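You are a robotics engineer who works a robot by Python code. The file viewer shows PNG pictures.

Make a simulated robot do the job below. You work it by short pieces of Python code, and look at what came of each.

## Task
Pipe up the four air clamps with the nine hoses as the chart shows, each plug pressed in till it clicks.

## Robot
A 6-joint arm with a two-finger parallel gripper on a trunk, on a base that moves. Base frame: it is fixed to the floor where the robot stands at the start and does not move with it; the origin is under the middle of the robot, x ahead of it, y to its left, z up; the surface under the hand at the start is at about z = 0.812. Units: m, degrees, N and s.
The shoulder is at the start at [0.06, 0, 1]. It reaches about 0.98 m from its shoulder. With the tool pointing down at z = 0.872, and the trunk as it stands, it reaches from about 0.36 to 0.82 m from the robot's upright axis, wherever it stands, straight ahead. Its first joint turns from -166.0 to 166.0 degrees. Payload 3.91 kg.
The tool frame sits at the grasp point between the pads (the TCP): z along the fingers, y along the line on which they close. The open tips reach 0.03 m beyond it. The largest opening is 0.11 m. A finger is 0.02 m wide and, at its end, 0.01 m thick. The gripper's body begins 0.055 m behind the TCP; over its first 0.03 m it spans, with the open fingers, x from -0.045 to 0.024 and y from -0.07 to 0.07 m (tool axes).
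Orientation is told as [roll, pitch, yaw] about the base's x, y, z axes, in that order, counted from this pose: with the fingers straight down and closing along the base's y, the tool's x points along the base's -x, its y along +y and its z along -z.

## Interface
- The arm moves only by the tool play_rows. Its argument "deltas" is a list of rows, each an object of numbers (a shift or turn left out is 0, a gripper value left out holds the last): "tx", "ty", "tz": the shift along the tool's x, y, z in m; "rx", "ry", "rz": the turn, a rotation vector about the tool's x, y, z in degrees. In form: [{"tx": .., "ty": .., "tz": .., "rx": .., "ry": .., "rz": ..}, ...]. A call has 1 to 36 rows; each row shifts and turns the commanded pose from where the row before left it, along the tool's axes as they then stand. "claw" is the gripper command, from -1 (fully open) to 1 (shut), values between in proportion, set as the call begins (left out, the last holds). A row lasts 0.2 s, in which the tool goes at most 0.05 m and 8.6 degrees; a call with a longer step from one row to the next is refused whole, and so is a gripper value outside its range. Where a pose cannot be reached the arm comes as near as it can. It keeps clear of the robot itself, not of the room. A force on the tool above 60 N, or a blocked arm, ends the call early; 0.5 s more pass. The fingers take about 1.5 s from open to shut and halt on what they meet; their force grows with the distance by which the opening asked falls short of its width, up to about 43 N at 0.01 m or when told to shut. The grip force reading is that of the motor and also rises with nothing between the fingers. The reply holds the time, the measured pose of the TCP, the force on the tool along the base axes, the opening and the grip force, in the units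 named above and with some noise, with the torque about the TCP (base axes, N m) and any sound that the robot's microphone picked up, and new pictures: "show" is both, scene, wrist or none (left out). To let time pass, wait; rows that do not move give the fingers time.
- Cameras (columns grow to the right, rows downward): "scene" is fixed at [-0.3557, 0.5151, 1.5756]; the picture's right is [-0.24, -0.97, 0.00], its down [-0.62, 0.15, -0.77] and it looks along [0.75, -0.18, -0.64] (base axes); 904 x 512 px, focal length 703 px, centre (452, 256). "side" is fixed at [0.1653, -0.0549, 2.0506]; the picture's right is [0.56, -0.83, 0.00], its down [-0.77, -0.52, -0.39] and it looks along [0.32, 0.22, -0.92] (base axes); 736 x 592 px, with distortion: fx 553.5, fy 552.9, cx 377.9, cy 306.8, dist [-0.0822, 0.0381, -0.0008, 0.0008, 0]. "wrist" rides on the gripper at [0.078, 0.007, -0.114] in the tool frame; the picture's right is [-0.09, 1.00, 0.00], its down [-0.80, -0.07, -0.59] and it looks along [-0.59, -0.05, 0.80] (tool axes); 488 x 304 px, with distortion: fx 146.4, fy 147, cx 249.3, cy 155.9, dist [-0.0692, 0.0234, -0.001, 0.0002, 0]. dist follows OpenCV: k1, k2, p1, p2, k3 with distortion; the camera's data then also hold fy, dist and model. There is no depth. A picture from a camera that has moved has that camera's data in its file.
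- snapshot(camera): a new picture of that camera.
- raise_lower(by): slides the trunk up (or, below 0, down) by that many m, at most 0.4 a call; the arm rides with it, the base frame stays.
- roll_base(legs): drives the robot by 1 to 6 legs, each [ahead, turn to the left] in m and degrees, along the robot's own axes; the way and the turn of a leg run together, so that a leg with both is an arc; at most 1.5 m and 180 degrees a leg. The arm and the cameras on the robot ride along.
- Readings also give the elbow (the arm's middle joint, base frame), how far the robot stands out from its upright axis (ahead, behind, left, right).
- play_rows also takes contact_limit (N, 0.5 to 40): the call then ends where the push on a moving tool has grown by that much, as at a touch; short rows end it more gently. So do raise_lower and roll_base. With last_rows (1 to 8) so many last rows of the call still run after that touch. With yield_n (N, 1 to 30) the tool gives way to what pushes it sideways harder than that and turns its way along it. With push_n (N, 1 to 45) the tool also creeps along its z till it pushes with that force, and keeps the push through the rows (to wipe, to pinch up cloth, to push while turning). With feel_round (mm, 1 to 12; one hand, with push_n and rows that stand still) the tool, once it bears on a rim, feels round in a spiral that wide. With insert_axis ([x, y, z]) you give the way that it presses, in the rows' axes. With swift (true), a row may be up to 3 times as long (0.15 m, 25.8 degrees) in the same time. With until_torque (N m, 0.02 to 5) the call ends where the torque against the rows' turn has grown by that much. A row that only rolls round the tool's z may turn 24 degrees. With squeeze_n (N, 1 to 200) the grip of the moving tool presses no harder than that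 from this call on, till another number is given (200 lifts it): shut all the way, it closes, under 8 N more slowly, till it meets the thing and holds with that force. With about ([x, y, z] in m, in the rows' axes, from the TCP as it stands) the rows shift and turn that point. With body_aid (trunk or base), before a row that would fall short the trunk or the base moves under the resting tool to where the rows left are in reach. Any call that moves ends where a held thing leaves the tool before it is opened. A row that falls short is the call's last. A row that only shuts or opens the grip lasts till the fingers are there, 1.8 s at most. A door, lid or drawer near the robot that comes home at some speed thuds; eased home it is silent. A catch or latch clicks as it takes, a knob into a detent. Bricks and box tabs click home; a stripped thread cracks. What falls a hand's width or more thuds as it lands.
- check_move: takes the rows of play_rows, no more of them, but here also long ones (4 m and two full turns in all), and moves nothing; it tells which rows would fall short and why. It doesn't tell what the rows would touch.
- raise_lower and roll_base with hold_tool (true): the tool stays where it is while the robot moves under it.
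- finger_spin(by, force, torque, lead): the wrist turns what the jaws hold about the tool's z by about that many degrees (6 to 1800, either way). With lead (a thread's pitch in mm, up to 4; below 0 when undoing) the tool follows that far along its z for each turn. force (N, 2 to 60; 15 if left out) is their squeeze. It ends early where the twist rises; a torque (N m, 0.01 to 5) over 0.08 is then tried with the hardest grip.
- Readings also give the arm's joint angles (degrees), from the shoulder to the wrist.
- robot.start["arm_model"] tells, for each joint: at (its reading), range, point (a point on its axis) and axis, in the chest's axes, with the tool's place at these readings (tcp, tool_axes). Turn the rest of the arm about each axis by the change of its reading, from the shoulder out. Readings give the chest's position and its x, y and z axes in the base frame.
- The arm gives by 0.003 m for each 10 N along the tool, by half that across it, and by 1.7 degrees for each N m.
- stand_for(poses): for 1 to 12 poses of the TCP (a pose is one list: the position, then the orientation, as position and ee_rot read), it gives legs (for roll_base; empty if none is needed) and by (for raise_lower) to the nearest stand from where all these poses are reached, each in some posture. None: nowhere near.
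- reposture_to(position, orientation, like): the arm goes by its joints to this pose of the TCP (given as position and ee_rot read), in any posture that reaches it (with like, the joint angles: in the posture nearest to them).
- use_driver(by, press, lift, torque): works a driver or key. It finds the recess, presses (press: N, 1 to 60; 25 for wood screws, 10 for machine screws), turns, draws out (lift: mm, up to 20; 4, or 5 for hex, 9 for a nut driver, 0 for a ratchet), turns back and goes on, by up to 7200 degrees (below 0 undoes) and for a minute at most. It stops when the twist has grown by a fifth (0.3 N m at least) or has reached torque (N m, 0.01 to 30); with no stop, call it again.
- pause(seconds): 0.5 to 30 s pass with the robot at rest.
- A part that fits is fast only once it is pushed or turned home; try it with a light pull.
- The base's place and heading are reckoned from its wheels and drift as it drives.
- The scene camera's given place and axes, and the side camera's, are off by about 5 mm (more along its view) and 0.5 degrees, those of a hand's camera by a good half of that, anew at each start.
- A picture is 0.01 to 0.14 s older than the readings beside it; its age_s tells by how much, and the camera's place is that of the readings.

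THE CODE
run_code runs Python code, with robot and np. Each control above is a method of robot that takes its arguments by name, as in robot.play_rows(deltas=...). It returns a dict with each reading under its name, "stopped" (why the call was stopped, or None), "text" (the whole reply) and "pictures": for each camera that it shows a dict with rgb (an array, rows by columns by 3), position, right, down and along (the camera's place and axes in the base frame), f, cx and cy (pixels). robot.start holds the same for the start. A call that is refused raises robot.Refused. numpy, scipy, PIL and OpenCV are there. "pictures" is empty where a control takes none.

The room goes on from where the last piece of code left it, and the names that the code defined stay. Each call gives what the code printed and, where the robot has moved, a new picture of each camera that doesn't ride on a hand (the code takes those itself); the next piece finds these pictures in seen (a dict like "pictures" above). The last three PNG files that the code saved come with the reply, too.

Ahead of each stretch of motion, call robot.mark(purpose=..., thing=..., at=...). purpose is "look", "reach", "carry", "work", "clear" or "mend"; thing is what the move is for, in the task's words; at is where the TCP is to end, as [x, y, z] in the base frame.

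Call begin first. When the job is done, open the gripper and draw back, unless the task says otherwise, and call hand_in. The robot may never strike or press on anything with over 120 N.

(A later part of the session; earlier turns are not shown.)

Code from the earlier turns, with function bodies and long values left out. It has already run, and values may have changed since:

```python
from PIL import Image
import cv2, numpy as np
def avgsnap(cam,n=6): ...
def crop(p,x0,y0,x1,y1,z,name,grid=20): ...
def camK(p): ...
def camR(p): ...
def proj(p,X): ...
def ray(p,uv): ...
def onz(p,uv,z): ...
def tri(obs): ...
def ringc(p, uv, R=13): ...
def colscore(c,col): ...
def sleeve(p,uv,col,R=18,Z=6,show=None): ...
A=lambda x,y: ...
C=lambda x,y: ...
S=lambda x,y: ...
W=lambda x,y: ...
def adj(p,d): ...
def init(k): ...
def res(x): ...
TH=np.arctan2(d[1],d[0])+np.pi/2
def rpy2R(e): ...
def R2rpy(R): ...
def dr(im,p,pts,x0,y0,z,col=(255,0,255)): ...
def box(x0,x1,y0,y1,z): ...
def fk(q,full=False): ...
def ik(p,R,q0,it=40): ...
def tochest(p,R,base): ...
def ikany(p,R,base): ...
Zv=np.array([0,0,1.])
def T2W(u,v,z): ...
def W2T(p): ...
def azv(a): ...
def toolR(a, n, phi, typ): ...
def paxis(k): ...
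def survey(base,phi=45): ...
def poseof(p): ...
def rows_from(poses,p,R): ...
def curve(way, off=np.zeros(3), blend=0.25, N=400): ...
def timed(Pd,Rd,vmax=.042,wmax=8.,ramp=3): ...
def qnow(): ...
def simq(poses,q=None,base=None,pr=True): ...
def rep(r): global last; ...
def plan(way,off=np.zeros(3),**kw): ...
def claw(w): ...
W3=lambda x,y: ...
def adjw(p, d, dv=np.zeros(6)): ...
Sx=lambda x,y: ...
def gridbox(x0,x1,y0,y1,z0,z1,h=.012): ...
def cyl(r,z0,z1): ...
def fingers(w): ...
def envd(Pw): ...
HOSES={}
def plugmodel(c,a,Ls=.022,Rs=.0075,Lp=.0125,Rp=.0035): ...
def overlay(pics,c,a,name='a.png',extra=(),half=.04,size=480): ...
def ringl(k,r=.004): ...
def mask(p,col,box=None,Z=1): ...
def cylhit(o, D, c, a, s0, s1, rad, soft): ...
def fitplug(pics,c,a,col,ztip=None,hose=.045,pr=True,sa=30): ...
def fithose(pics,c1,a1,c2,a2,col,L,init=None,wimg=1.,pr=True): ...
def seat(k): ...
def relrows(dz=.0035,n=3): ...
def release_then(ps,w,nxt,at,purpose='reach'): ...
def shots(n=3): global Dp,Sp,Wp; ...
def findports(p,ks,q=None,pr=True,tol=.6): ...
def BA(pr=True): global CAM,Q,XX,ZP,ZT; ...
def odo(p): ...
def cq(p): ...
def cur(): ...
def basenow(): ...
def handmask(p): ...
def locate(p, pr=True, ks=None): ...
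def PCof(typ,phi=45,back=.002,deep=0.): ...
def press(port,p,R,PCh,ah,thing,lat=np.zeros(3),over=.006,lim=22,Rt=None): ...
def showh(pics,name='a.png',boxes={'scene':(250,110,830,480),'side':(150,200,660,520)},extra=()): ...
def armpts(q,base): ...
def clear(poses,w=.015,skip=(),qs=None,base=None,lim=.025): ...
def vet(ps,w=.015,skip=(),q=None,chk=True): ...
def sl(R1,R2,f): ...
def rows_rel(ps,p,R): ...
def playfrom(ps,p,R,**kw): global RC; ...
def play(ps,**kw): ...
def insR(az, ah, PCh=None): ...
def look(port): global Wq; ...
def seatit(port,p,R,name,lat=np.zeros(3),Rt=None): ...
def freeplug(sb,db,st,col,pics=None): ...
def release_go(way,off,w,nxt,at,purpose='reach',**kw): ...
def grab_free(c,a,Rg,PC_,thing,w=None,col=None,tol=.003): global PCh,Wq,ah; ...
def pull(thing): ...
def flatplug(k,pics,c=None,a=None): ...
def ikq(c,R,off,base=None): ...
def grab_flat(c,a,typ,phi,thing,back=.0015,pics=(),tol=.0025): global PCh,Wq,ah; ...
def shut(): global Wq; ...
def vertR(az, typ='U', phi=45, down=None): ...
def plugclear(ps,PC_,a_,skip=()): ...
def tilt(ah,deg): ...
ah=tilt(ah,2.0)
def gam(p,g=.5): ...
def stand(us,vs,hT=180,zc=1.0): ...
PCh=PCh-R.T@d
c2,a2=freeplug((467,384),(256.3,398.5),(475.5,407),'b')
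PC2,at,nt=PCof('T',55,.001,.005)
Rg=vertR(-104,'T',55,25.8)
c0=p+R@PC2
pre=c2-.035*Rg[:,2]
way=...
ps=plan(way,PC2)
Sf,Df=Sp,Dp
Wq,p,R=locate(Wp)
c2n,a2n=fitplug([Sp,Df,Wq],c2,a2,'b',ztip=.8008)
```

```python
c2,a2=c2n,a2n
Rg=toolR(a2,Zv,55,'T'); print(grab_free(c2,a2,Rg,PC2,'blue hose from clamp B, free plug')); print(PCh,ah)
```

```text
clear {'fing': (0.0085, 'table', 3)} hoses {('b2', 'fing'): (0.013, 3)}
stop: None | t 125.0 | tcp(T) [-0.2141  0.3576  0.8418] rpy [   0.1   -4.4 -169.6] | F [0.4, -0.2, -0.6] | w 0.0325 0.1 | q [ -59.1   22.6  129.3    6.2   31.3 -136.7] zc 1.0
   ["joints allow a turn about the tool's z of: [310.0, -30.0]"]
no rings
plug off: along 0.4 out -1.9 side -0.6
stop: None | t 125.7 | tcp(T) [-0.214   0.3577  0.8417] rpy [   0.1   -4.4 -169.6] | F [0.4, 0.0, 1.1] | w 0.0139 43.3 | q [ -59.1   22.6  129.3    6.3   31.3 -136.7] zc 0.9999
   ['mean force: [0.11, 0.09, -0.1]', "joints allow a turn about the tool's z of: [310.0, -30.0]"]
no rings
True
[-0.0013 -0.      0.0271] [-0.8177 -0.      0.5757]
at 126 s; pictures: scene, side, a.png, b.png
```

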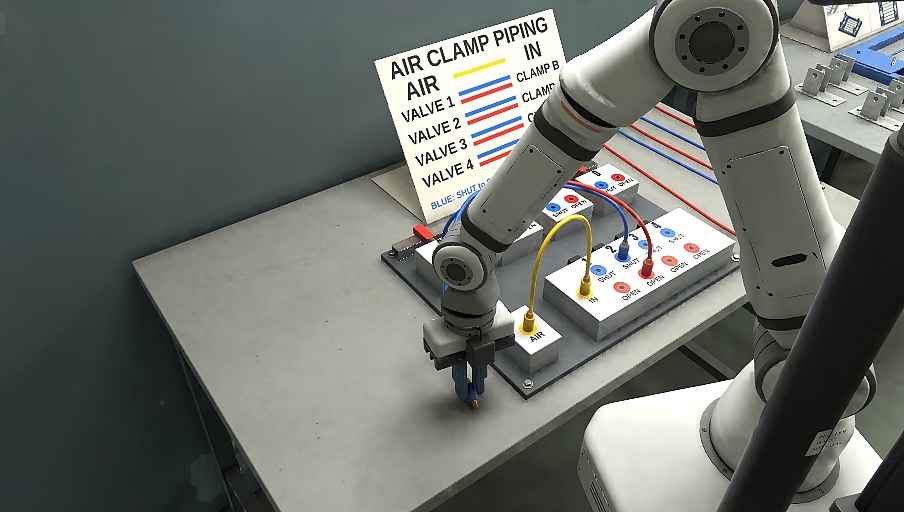

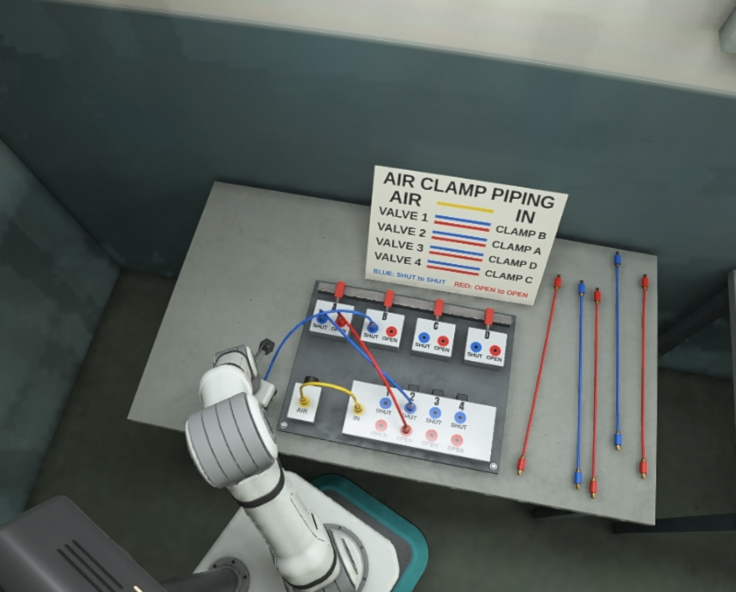

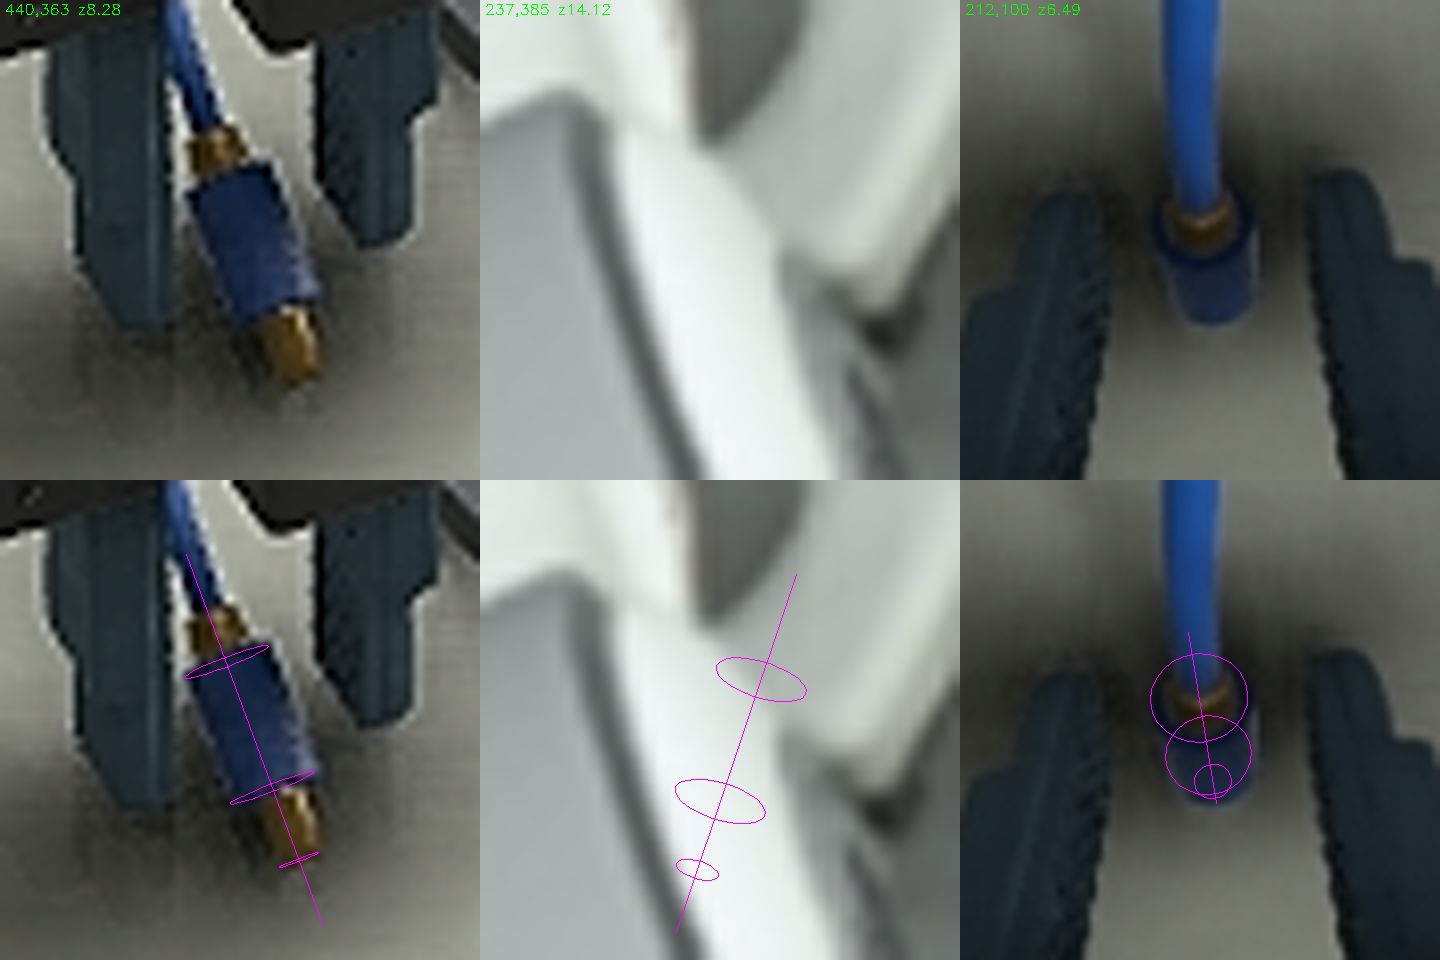

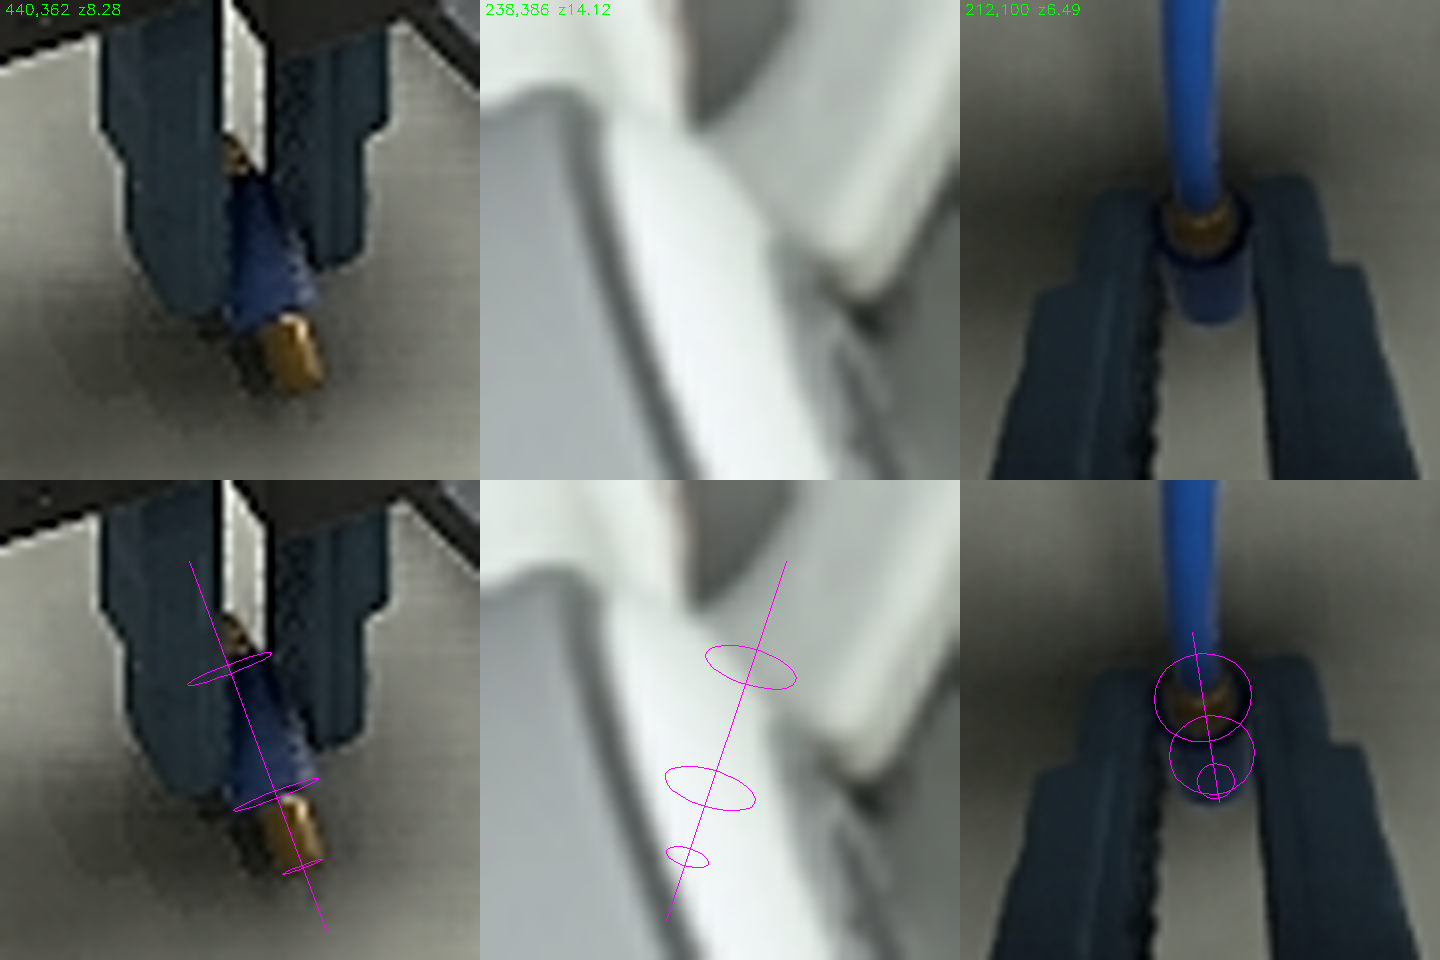

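```python
r=robot.snapshot(camera='wrist'); print({k:v for k,v in r.items() if k!='pictures'})
rep(robot.pause(seconds=.5))
shots(4); Wq,p,R=locate(Wp,False)
cc,aa=fitplug([Sp,Wq],p+R@PCh,R@ah,'b'); print(R.T@(cc-p),R.T@aa)
cc,aa=fitplug([Wq],p+R@PCh,R@ah,'b'); print(R.T@(cc-p),R.T@aa)
crop(Wp,205,95,295,175,14,'a.png'); crop(Sp,445,355,500,415,16,'b.png')
```

```text
{'stopped': None, 'text': 'taken', 'taken': ''}
stop: None | t 126.2 | tcp(T) [-0.2141  0.3577  0.8417] rpy [   0.1   -4.4 -169.6] | F [-0.6, -0.3, 0.5] | w 0.0139 43.2 | q [ -59.1   22.6  129.3    6.3   31.3 -136.7] zc 0.9999
   ['mean force: [-0.4, -0.02, -0.02]']
plug [-0.2155  0.3537  0.8164] az -104.6 down 31.3 lowest 0.8021 cost 33.8
[-0.0023 -0.0006  0.0256] [-0.8113 -0.0318  0.5838]
plug [-0.2163  0.3522  0.8146] az -105.2 down 31.3 lowest 0.8003 cost 7.0
[-0.0037 -0.001   0.0275] [-0.8108 -0.0421  0.5838]
at 126 s; pictures: scene, side, a.png, b.png
```

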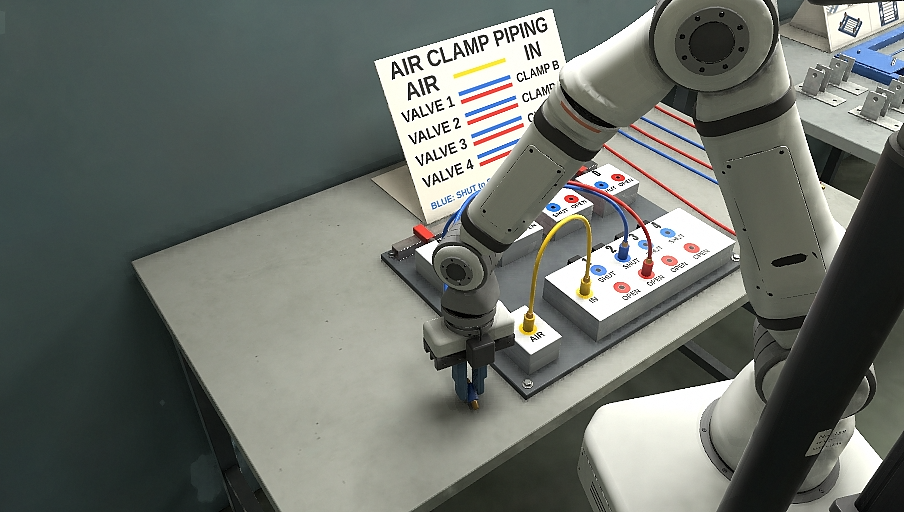

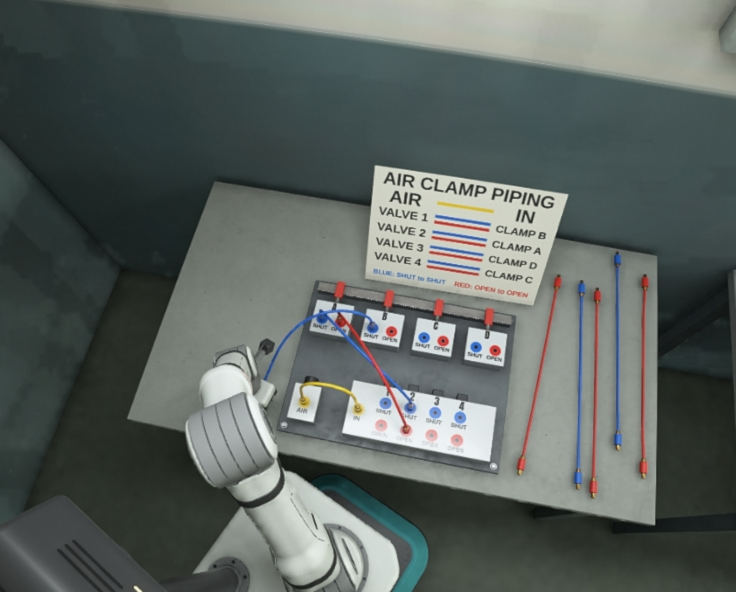

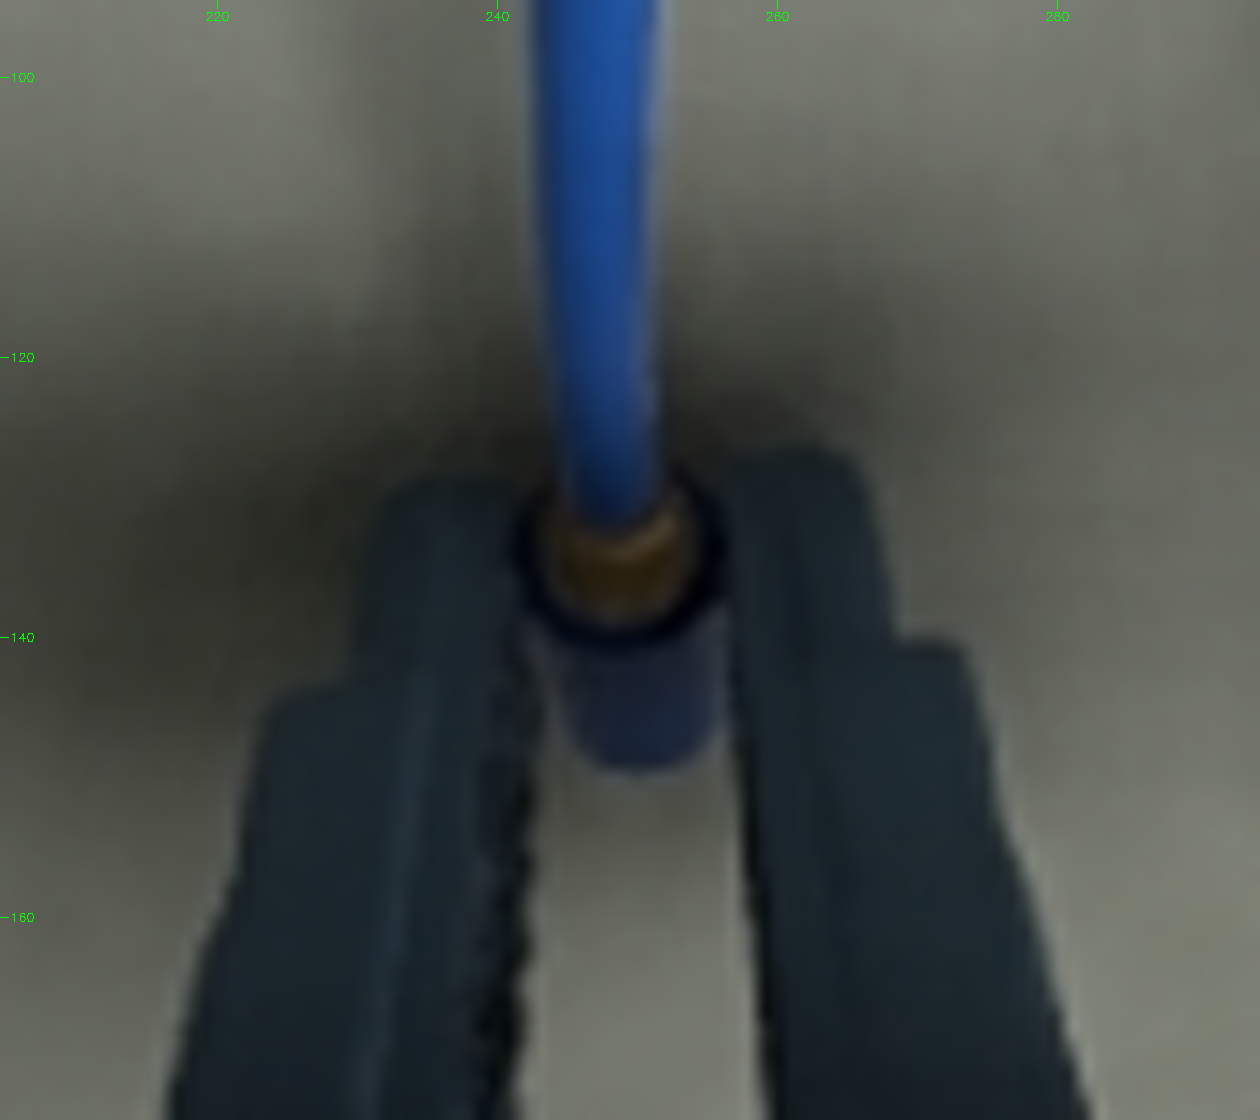

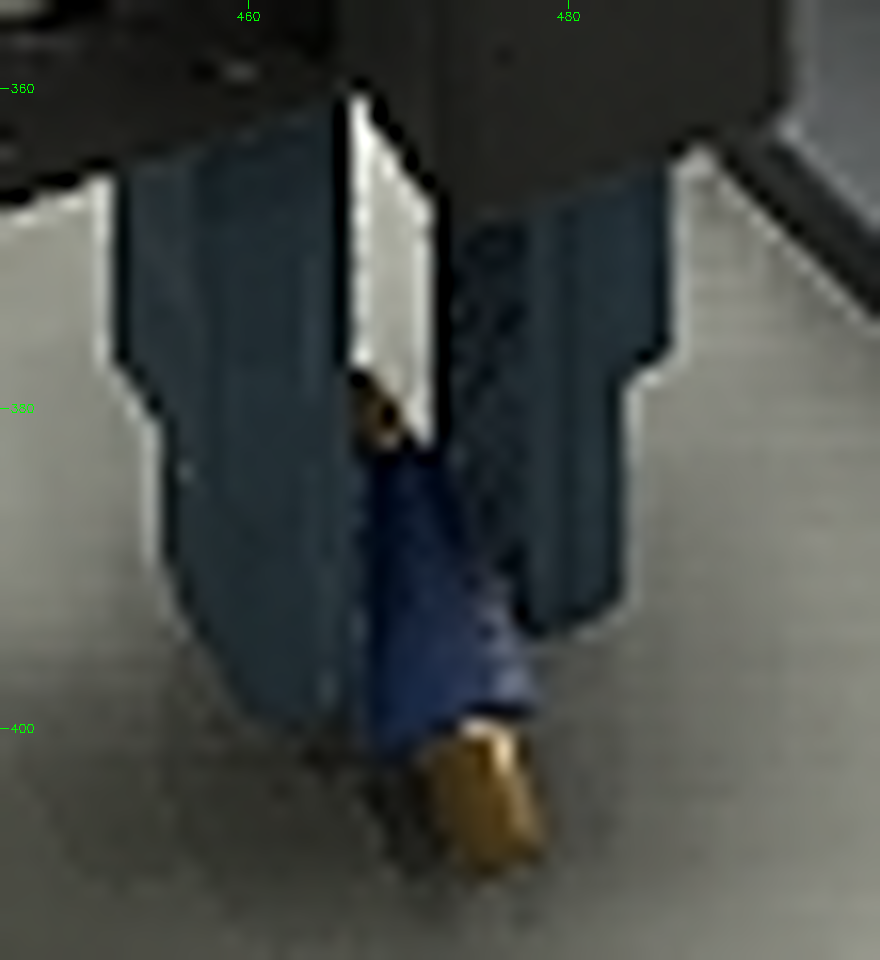

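```python
PCh=np.array([-.0023,0,.026]); W0=Wp
p,R=cur()
robot.mark(purpose='carry',thing='blue hose from clamp B to valve 1 SHUT',at=[float(x) for x in seat('1s')-toolR(-Zv,azv(-100),55,'T')@PCh])
play(plan([(p+.03*Zv,R)],vmax=.012,ramp=2)); shots(3)
im=np.hstack([cv2.resize(w['rgb'][105:165,220:280],(720,720),interpolation=cv2.INTER_CUBIC) for w in(W0,Wp)]); Image.fromarray(np.clip(im*1.8,0,255).astype(np.uint8)).save('a.png')
```

```text
stop: None | t 127.6 | tcp(T) [-0.2146  0.3603  0.871 ] rpy [  -0.1   -4.4 -169.7] | F [0.1, 0.4, -0.1] | w 0.0139 42.9 | q [ -58.9   18.8  128.4    5.5   35.9 -136. ] zc 0.9999
   ["joints allow a turn about the tool's z of: [300.0, -30.0]"]
at 128 s; pictures: scene, side, a.png
```

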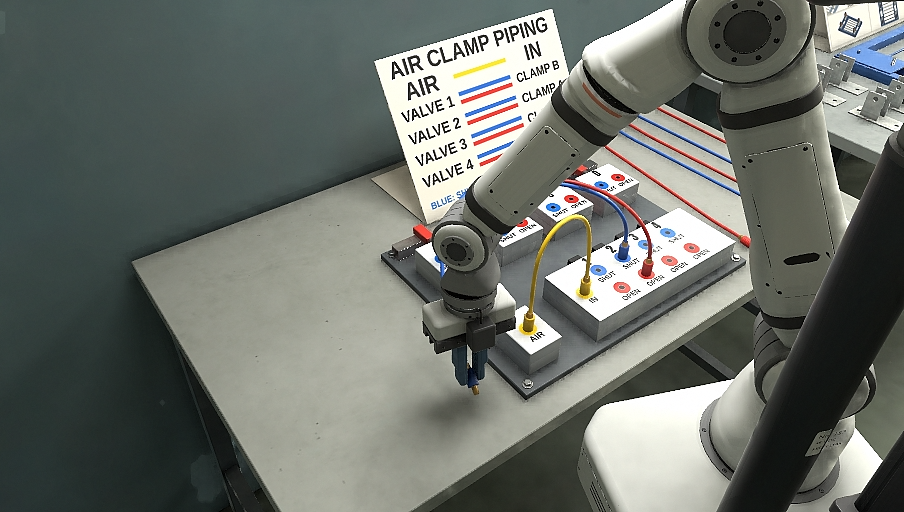

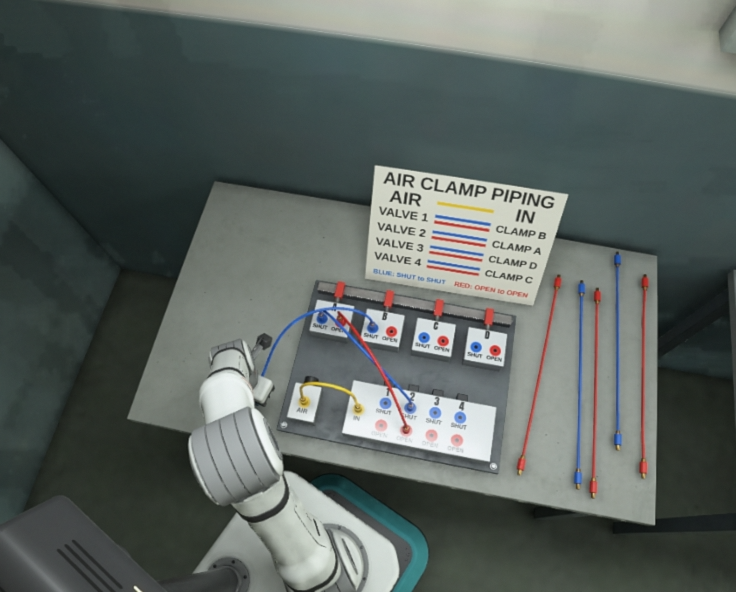

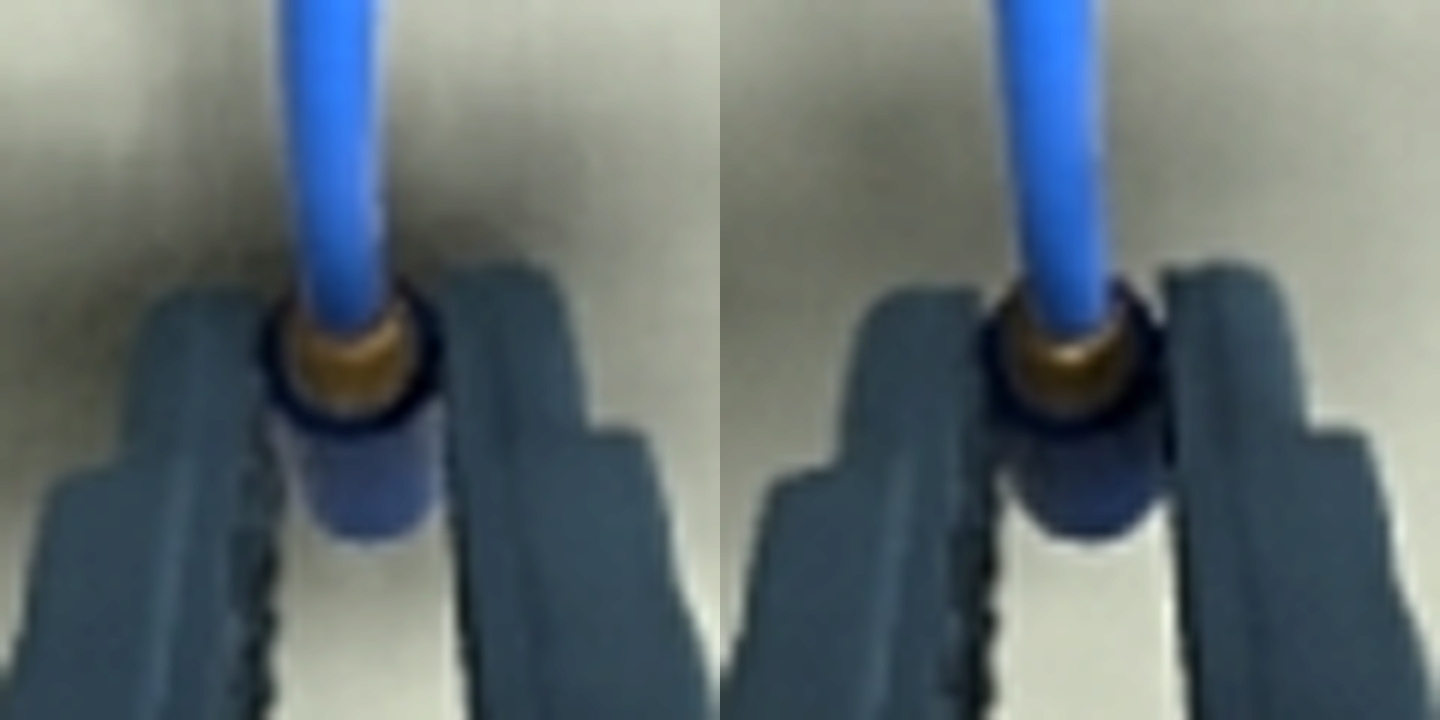

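```python
p,R=cur(); c0=p+R@PCh; Ri=insR(-100,ah)
Rh=sl(R,Ri,.2)
way=[(T2W(-.2,.365,1.0),R),(T2W(-.12,.372,1.085),sl(R,Rh,.5)),(T2W(.02,.38,1.09),Rh)]
ps=plan(way,PCh,vmax=.03,wmax=6.5); qs=vet(ps,skip=('b2',)); plugclear(ps,PCh,ah,('b2',))
def drivepath(legs,B0,n=12):
    x,y,h,z=B0; out=[]
    for d,t in legs:
        for i in range(n):
            hm=np.radians(h+t/n/2); x+=d/n*np.cos(hm); y+=d/n*np.sin(hm); h+=t/n; out.append((x,y,h,z))
    return out
legs=[[-.04,116],[-.51,-2]]; q=qs[-1]
for B in drivepath(legs,basenow(),4):
    qq=simq([ps[-1]],q,B,pr=False); q=qq[-1]; print(np.round(W2T(np.r_[B[:2],0])[:2],3),round(B[2]+90-np.degrees(TH),1),np.round(q),end=' '); clear([ps[-1]],skip=('b2',),qs=qq,base=B,lim=.05)
```

```text
n 16 q end [ -24.  -15.  123.   -2.   65. -166.] min [ -59.  -15.  119.   -2.   37. -166.] max [ -24.   18.  128.    6.   68. -136.] step [5. 3. 2. 1. 5. 5.] margin 6 err 0.0
clear {} hoses {}
every row is in reach
[-0.002 -0.01 ] 96.1 [  11.  -14.  122.   -1.   65. -172.] clear {} hoses {}
[ 0.002 -0.019] 125.1 [  44.  -11.  119.   -0.   64. -176.] clear {} hoses {}
[ 0.01  -0.026] 154.1 [  74.   -6.  115.   -0.   64. -178.] clear {} hoses {}
[ 0.019 -0.028] 183.1 [ 101.   -2.  110.   -0.   64. -176.] clear {} hoses {}
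[ 0.147 -0.021] 182.6 [  82.   -2.  111.   -3.   64. -156.] clear {} hoses {}
[ 0.274 -0.016] 182.1 [  64.    3.  105.   -5.   66. -138.] clear {} hoses {}
[ 0.401 -0.012] 181.6 [  50.   13.   93.   -6.   70. -124.] clear {} hoses {}
[ 0.529 -0.009] 181.1 [  40.   26.   73.   -7.   77. -115.] clear {} hoses {}
at 128 s; pictures: scene, side
```

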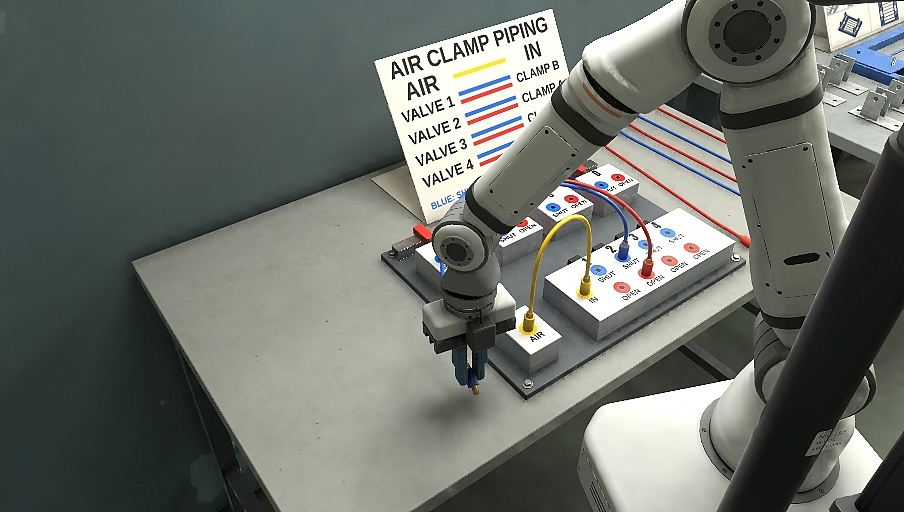

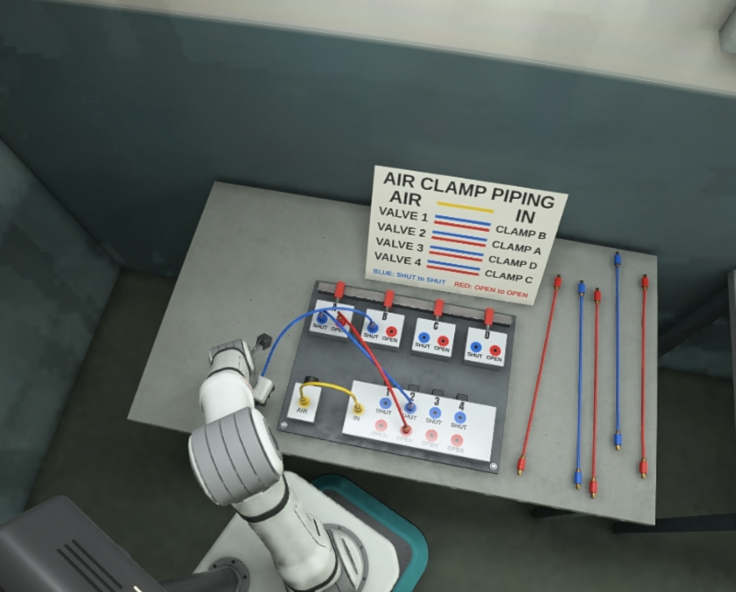

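```python
Rh=vertR(-110,'T',55,42)
way=[(T2W(-.2,.365,1.0),sl(R,Rh,.4)),(T2W(-.14,.375,1.08),sl(R,Rh,.8)),(T2W(-.06,.385,1.09),Rh)]
ps=plan(way,PCh,vmax=.03,wmax=6.5); qs=vet(ps,skip=('b2',)); plugclear(ps,PCh,ah,('b2',))
q=qs[-1]
for B in drivepath(legs,basenow(),4):
    qq=simq([ps[-1]],q,B,pr=False); q=qq[-1]; print(np.round(W2T(np.r_[B[:2],0])[:2],3),round(B[2]+90-np.degrees(TH),1),np.round(q),end=' '); clear([ps[-1]],skip=('b2',),qs=qq,base=B,lim=.05)
```

```text
n 14 q end [ -40.  -12.  120.   -5.   66. -142.] min [ -59.  -12.  119.   -5.   37. -142.] max [ -40.   18.  128.    5.   66. -129.] step [4. 3. 2. 1. 4. 3.] margin 19 err 0.0
clear {} hoses {}
every row is in reach
[-0.002 -0.01 ] 96.1 [  -5.  -12.  120.   -4.   66. -148.] clear {} hoses {}
[ 0.002 -0.019] 125.1 [  29.  -10.  118.   -3.   65. -153.] clear {} hoses {}
[ 0.01  -0.026] 154.1 [  60.   -6.  114.   -3.   65. -155.] clear {} hoses {}
[ 0.019 -0.028] 183.1 [  89.   -1.  110.   -3.   65. -155.] clear {} hoses {}
[ 0.147 -0.021] 182.6 [  71.    2.  106.   -5.   67. -136.] clear {} hoses {}
[ 0.274 -0.016] 182.1 [  55.   10.   96.   -6.   70. -121.] clear {} hoses {}
[ 0.401 -0.012] 181.6 [  44.   22.   79.   -7.   76. -111.] clear {} hoses {}
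[ 0.529 -0.009] 181.1 [  36.   39.   51.   -7.   88. -104.] clear {} hoses {}
at 128 s; pictures: scene, side
```

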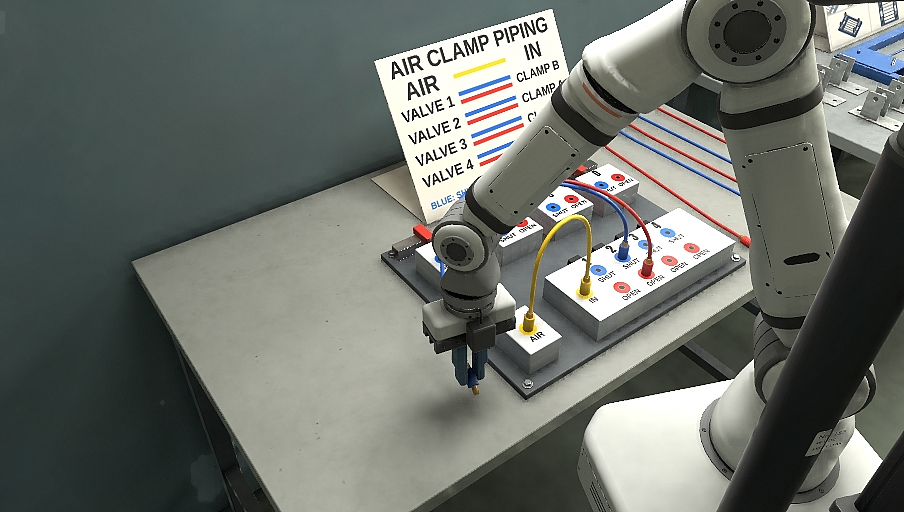

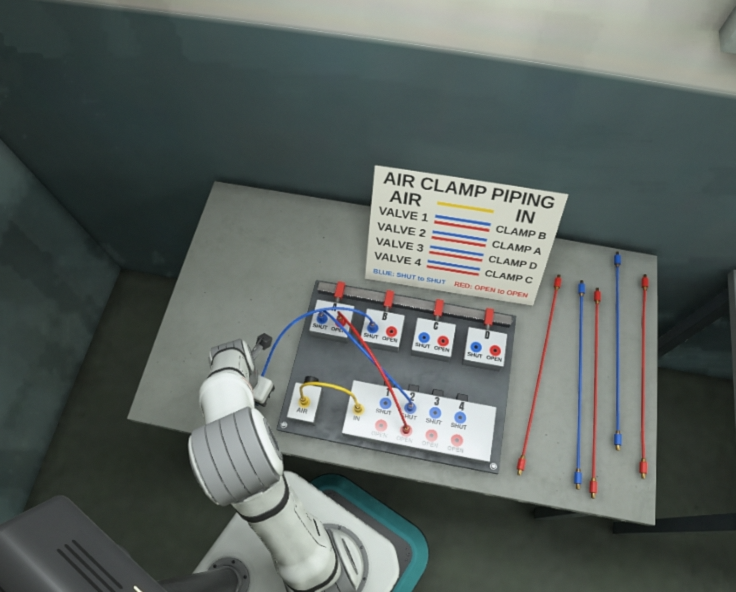

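```python
play(ps); shots(3); Wq,p,R=locate(Wp); crop(Wp,0,0,488,304,3,'b.png')
im=np.hstack([cv2.resize(w['rgb'][105:165,220:280],(720,720),interpolation=cv2.INTER_CUBIC) for w in(W0,Wp)]); Image.fromarray(np.clip(im*1.8,0,255).astype(np.uint8)).save('a.png')
```

```text
stop: None | t 130.8 | tcp(T) [-0.0616  0.3844  1.117 ] rpy [   0.3    7.1 -177.1] | F [0.3, -0.8, 0.0] | w 0.0139 42.7 | q [ -39.9  -11.5  119.5   -5.    66.7 -141.2] zc 1.0
   ["joints allow a turn about the tool's z of: [310.0, -30.0]"]
rings ['1s', '3s', '4s', '1o', '3o', '4o'] d(T) mm [0.6 0.4 0.4] deg [-0.03 -0.03 -0.01] res 0.18
at 131 s; pictures: scene, side, b.png, a.png
```

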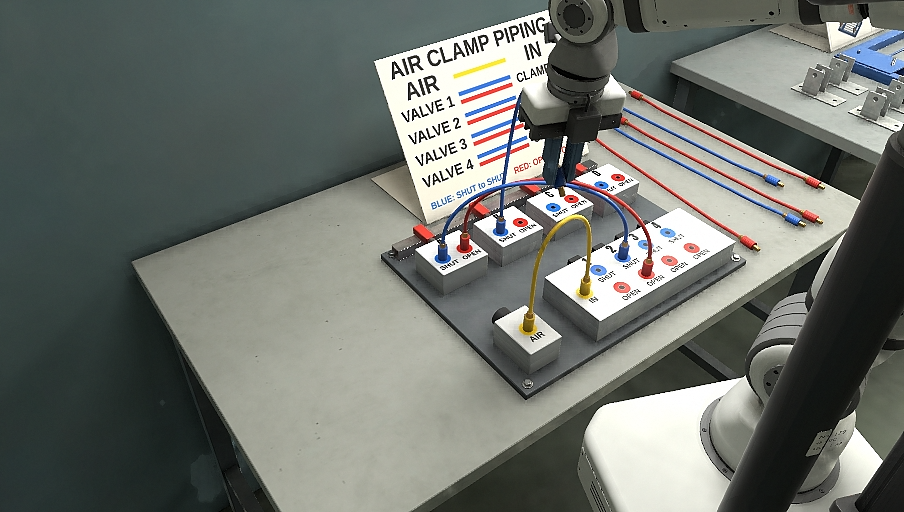

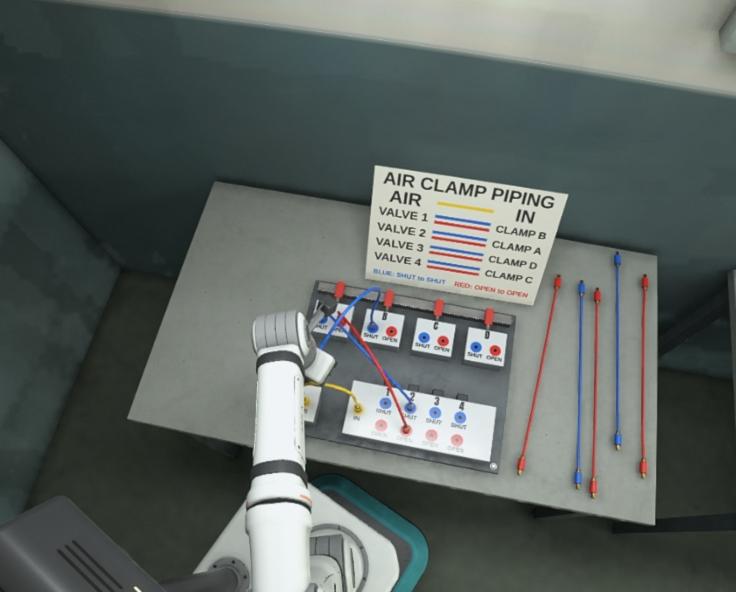

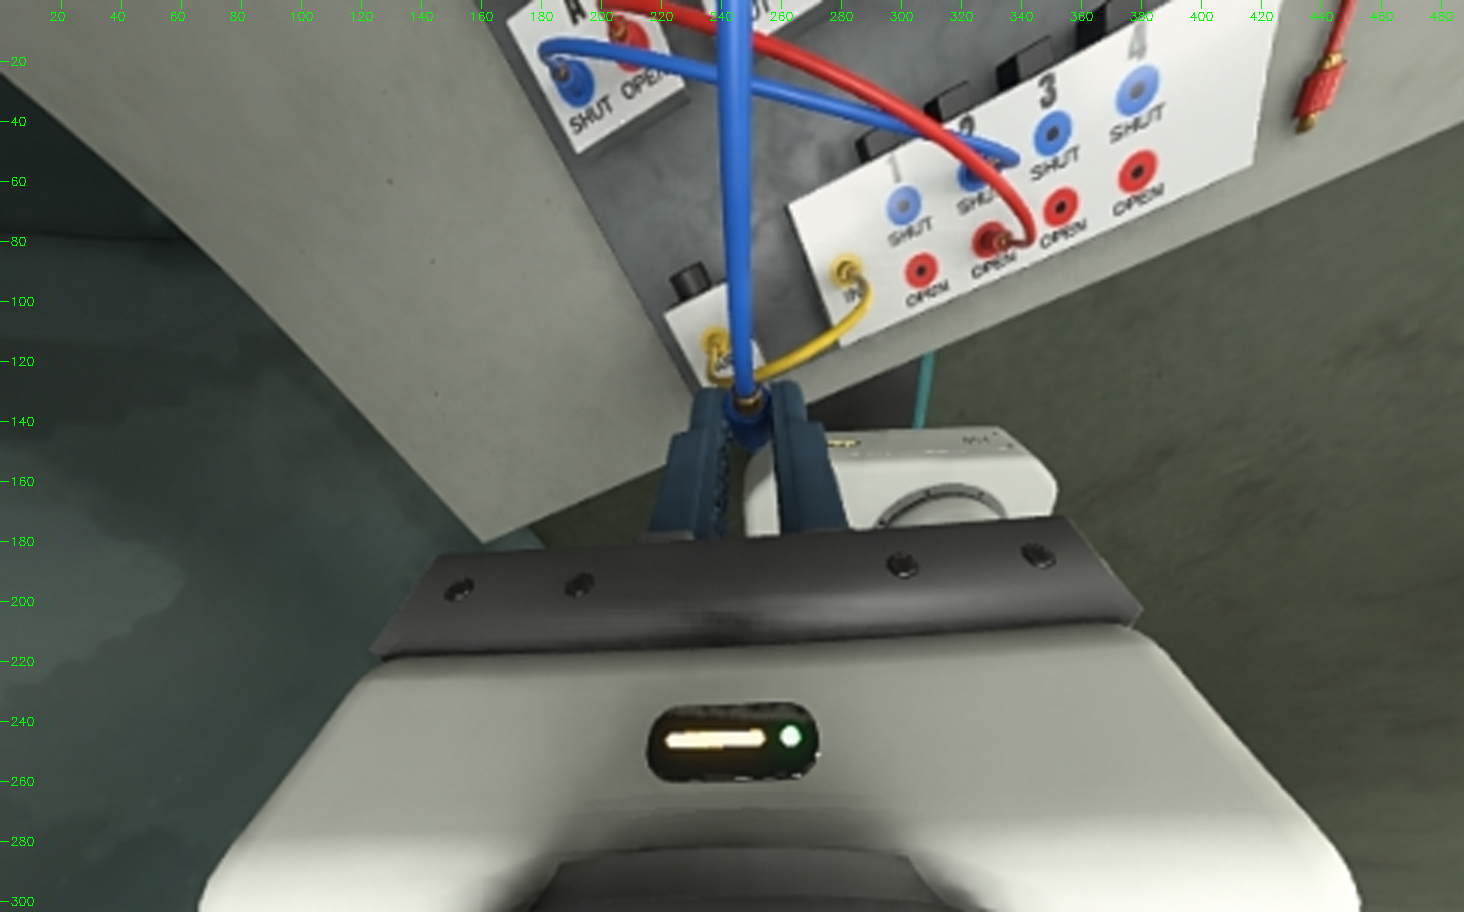

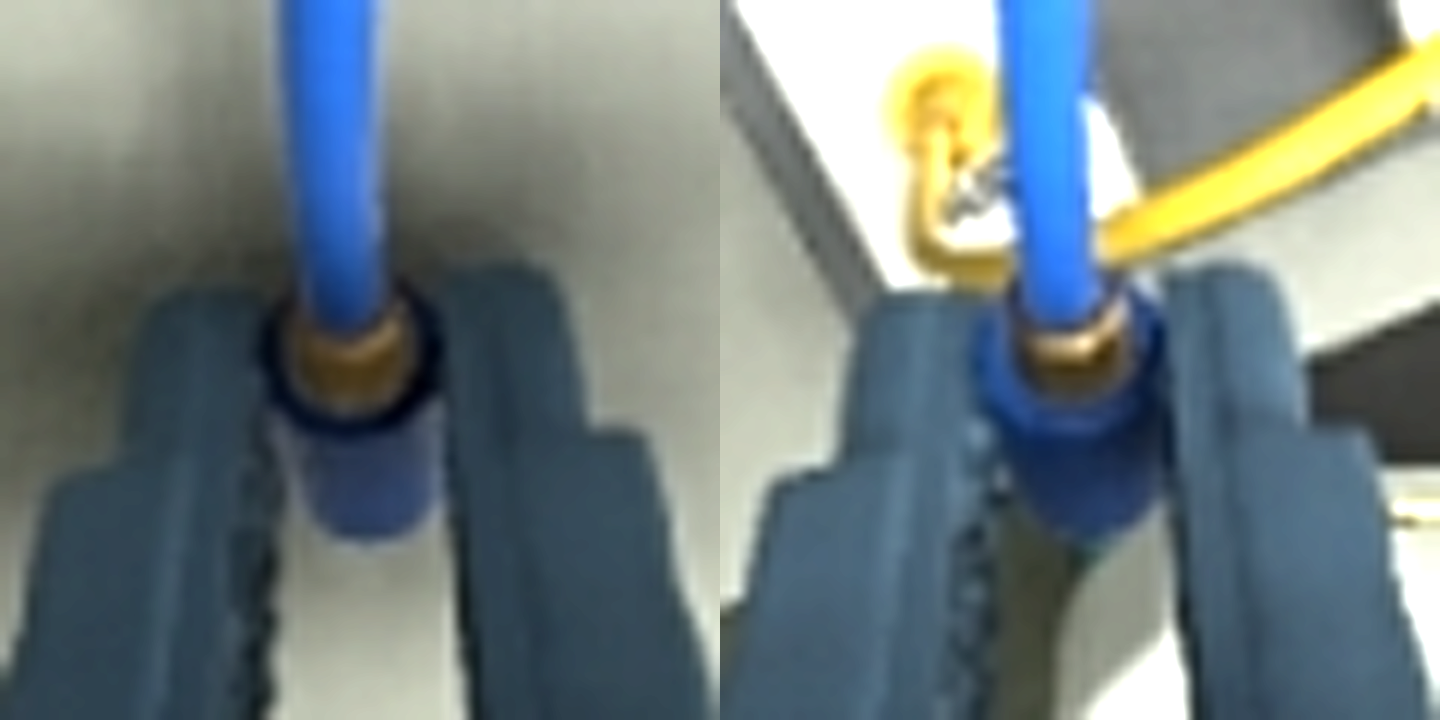

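```python
im=cv2.resize(Dp['rgb'][300:592,200:736],(1608,876),interpolation=cv2.INTER_CUBIC); im=np.clip(im*2.2,0,255).astype(np.uint8)
def foot(B,z,a=.26,b=.263):
    h=np.radians(B[2]); e1=np.array([np.cos(h),np.sin(h),0]); e2=np.array([-np.sin(h),np.cos(h),0]); cs=[(a,b),(a,-b),(-a,-b),(-a,b),(a,b)]
    return np.vstack([np.linspace(np.r_[B[:2],z]+e1*cs[i][0]+e2*cs[i][1],np.r_[B[:2],z]+e1*cs[i+1][0]+e2*cs[i+1][1],10) for i in range(4)])
Bs_=drivepath(legs,basenow(),4)
for B,z,col in((basenow(),.2,(255,255,0)),(Bs_[-1],0.,(0,255,0)),(Bs_[-1],.2,(255,0,255))): dr(im,cq(Dp),foot(B,z),200,300,3,col)
Image.fromarray(im).save('a.png'); crop(Sp,560,200,904,512,4,'b.png')
```

```text
at 131 s; pictures: a.png, b.png
```

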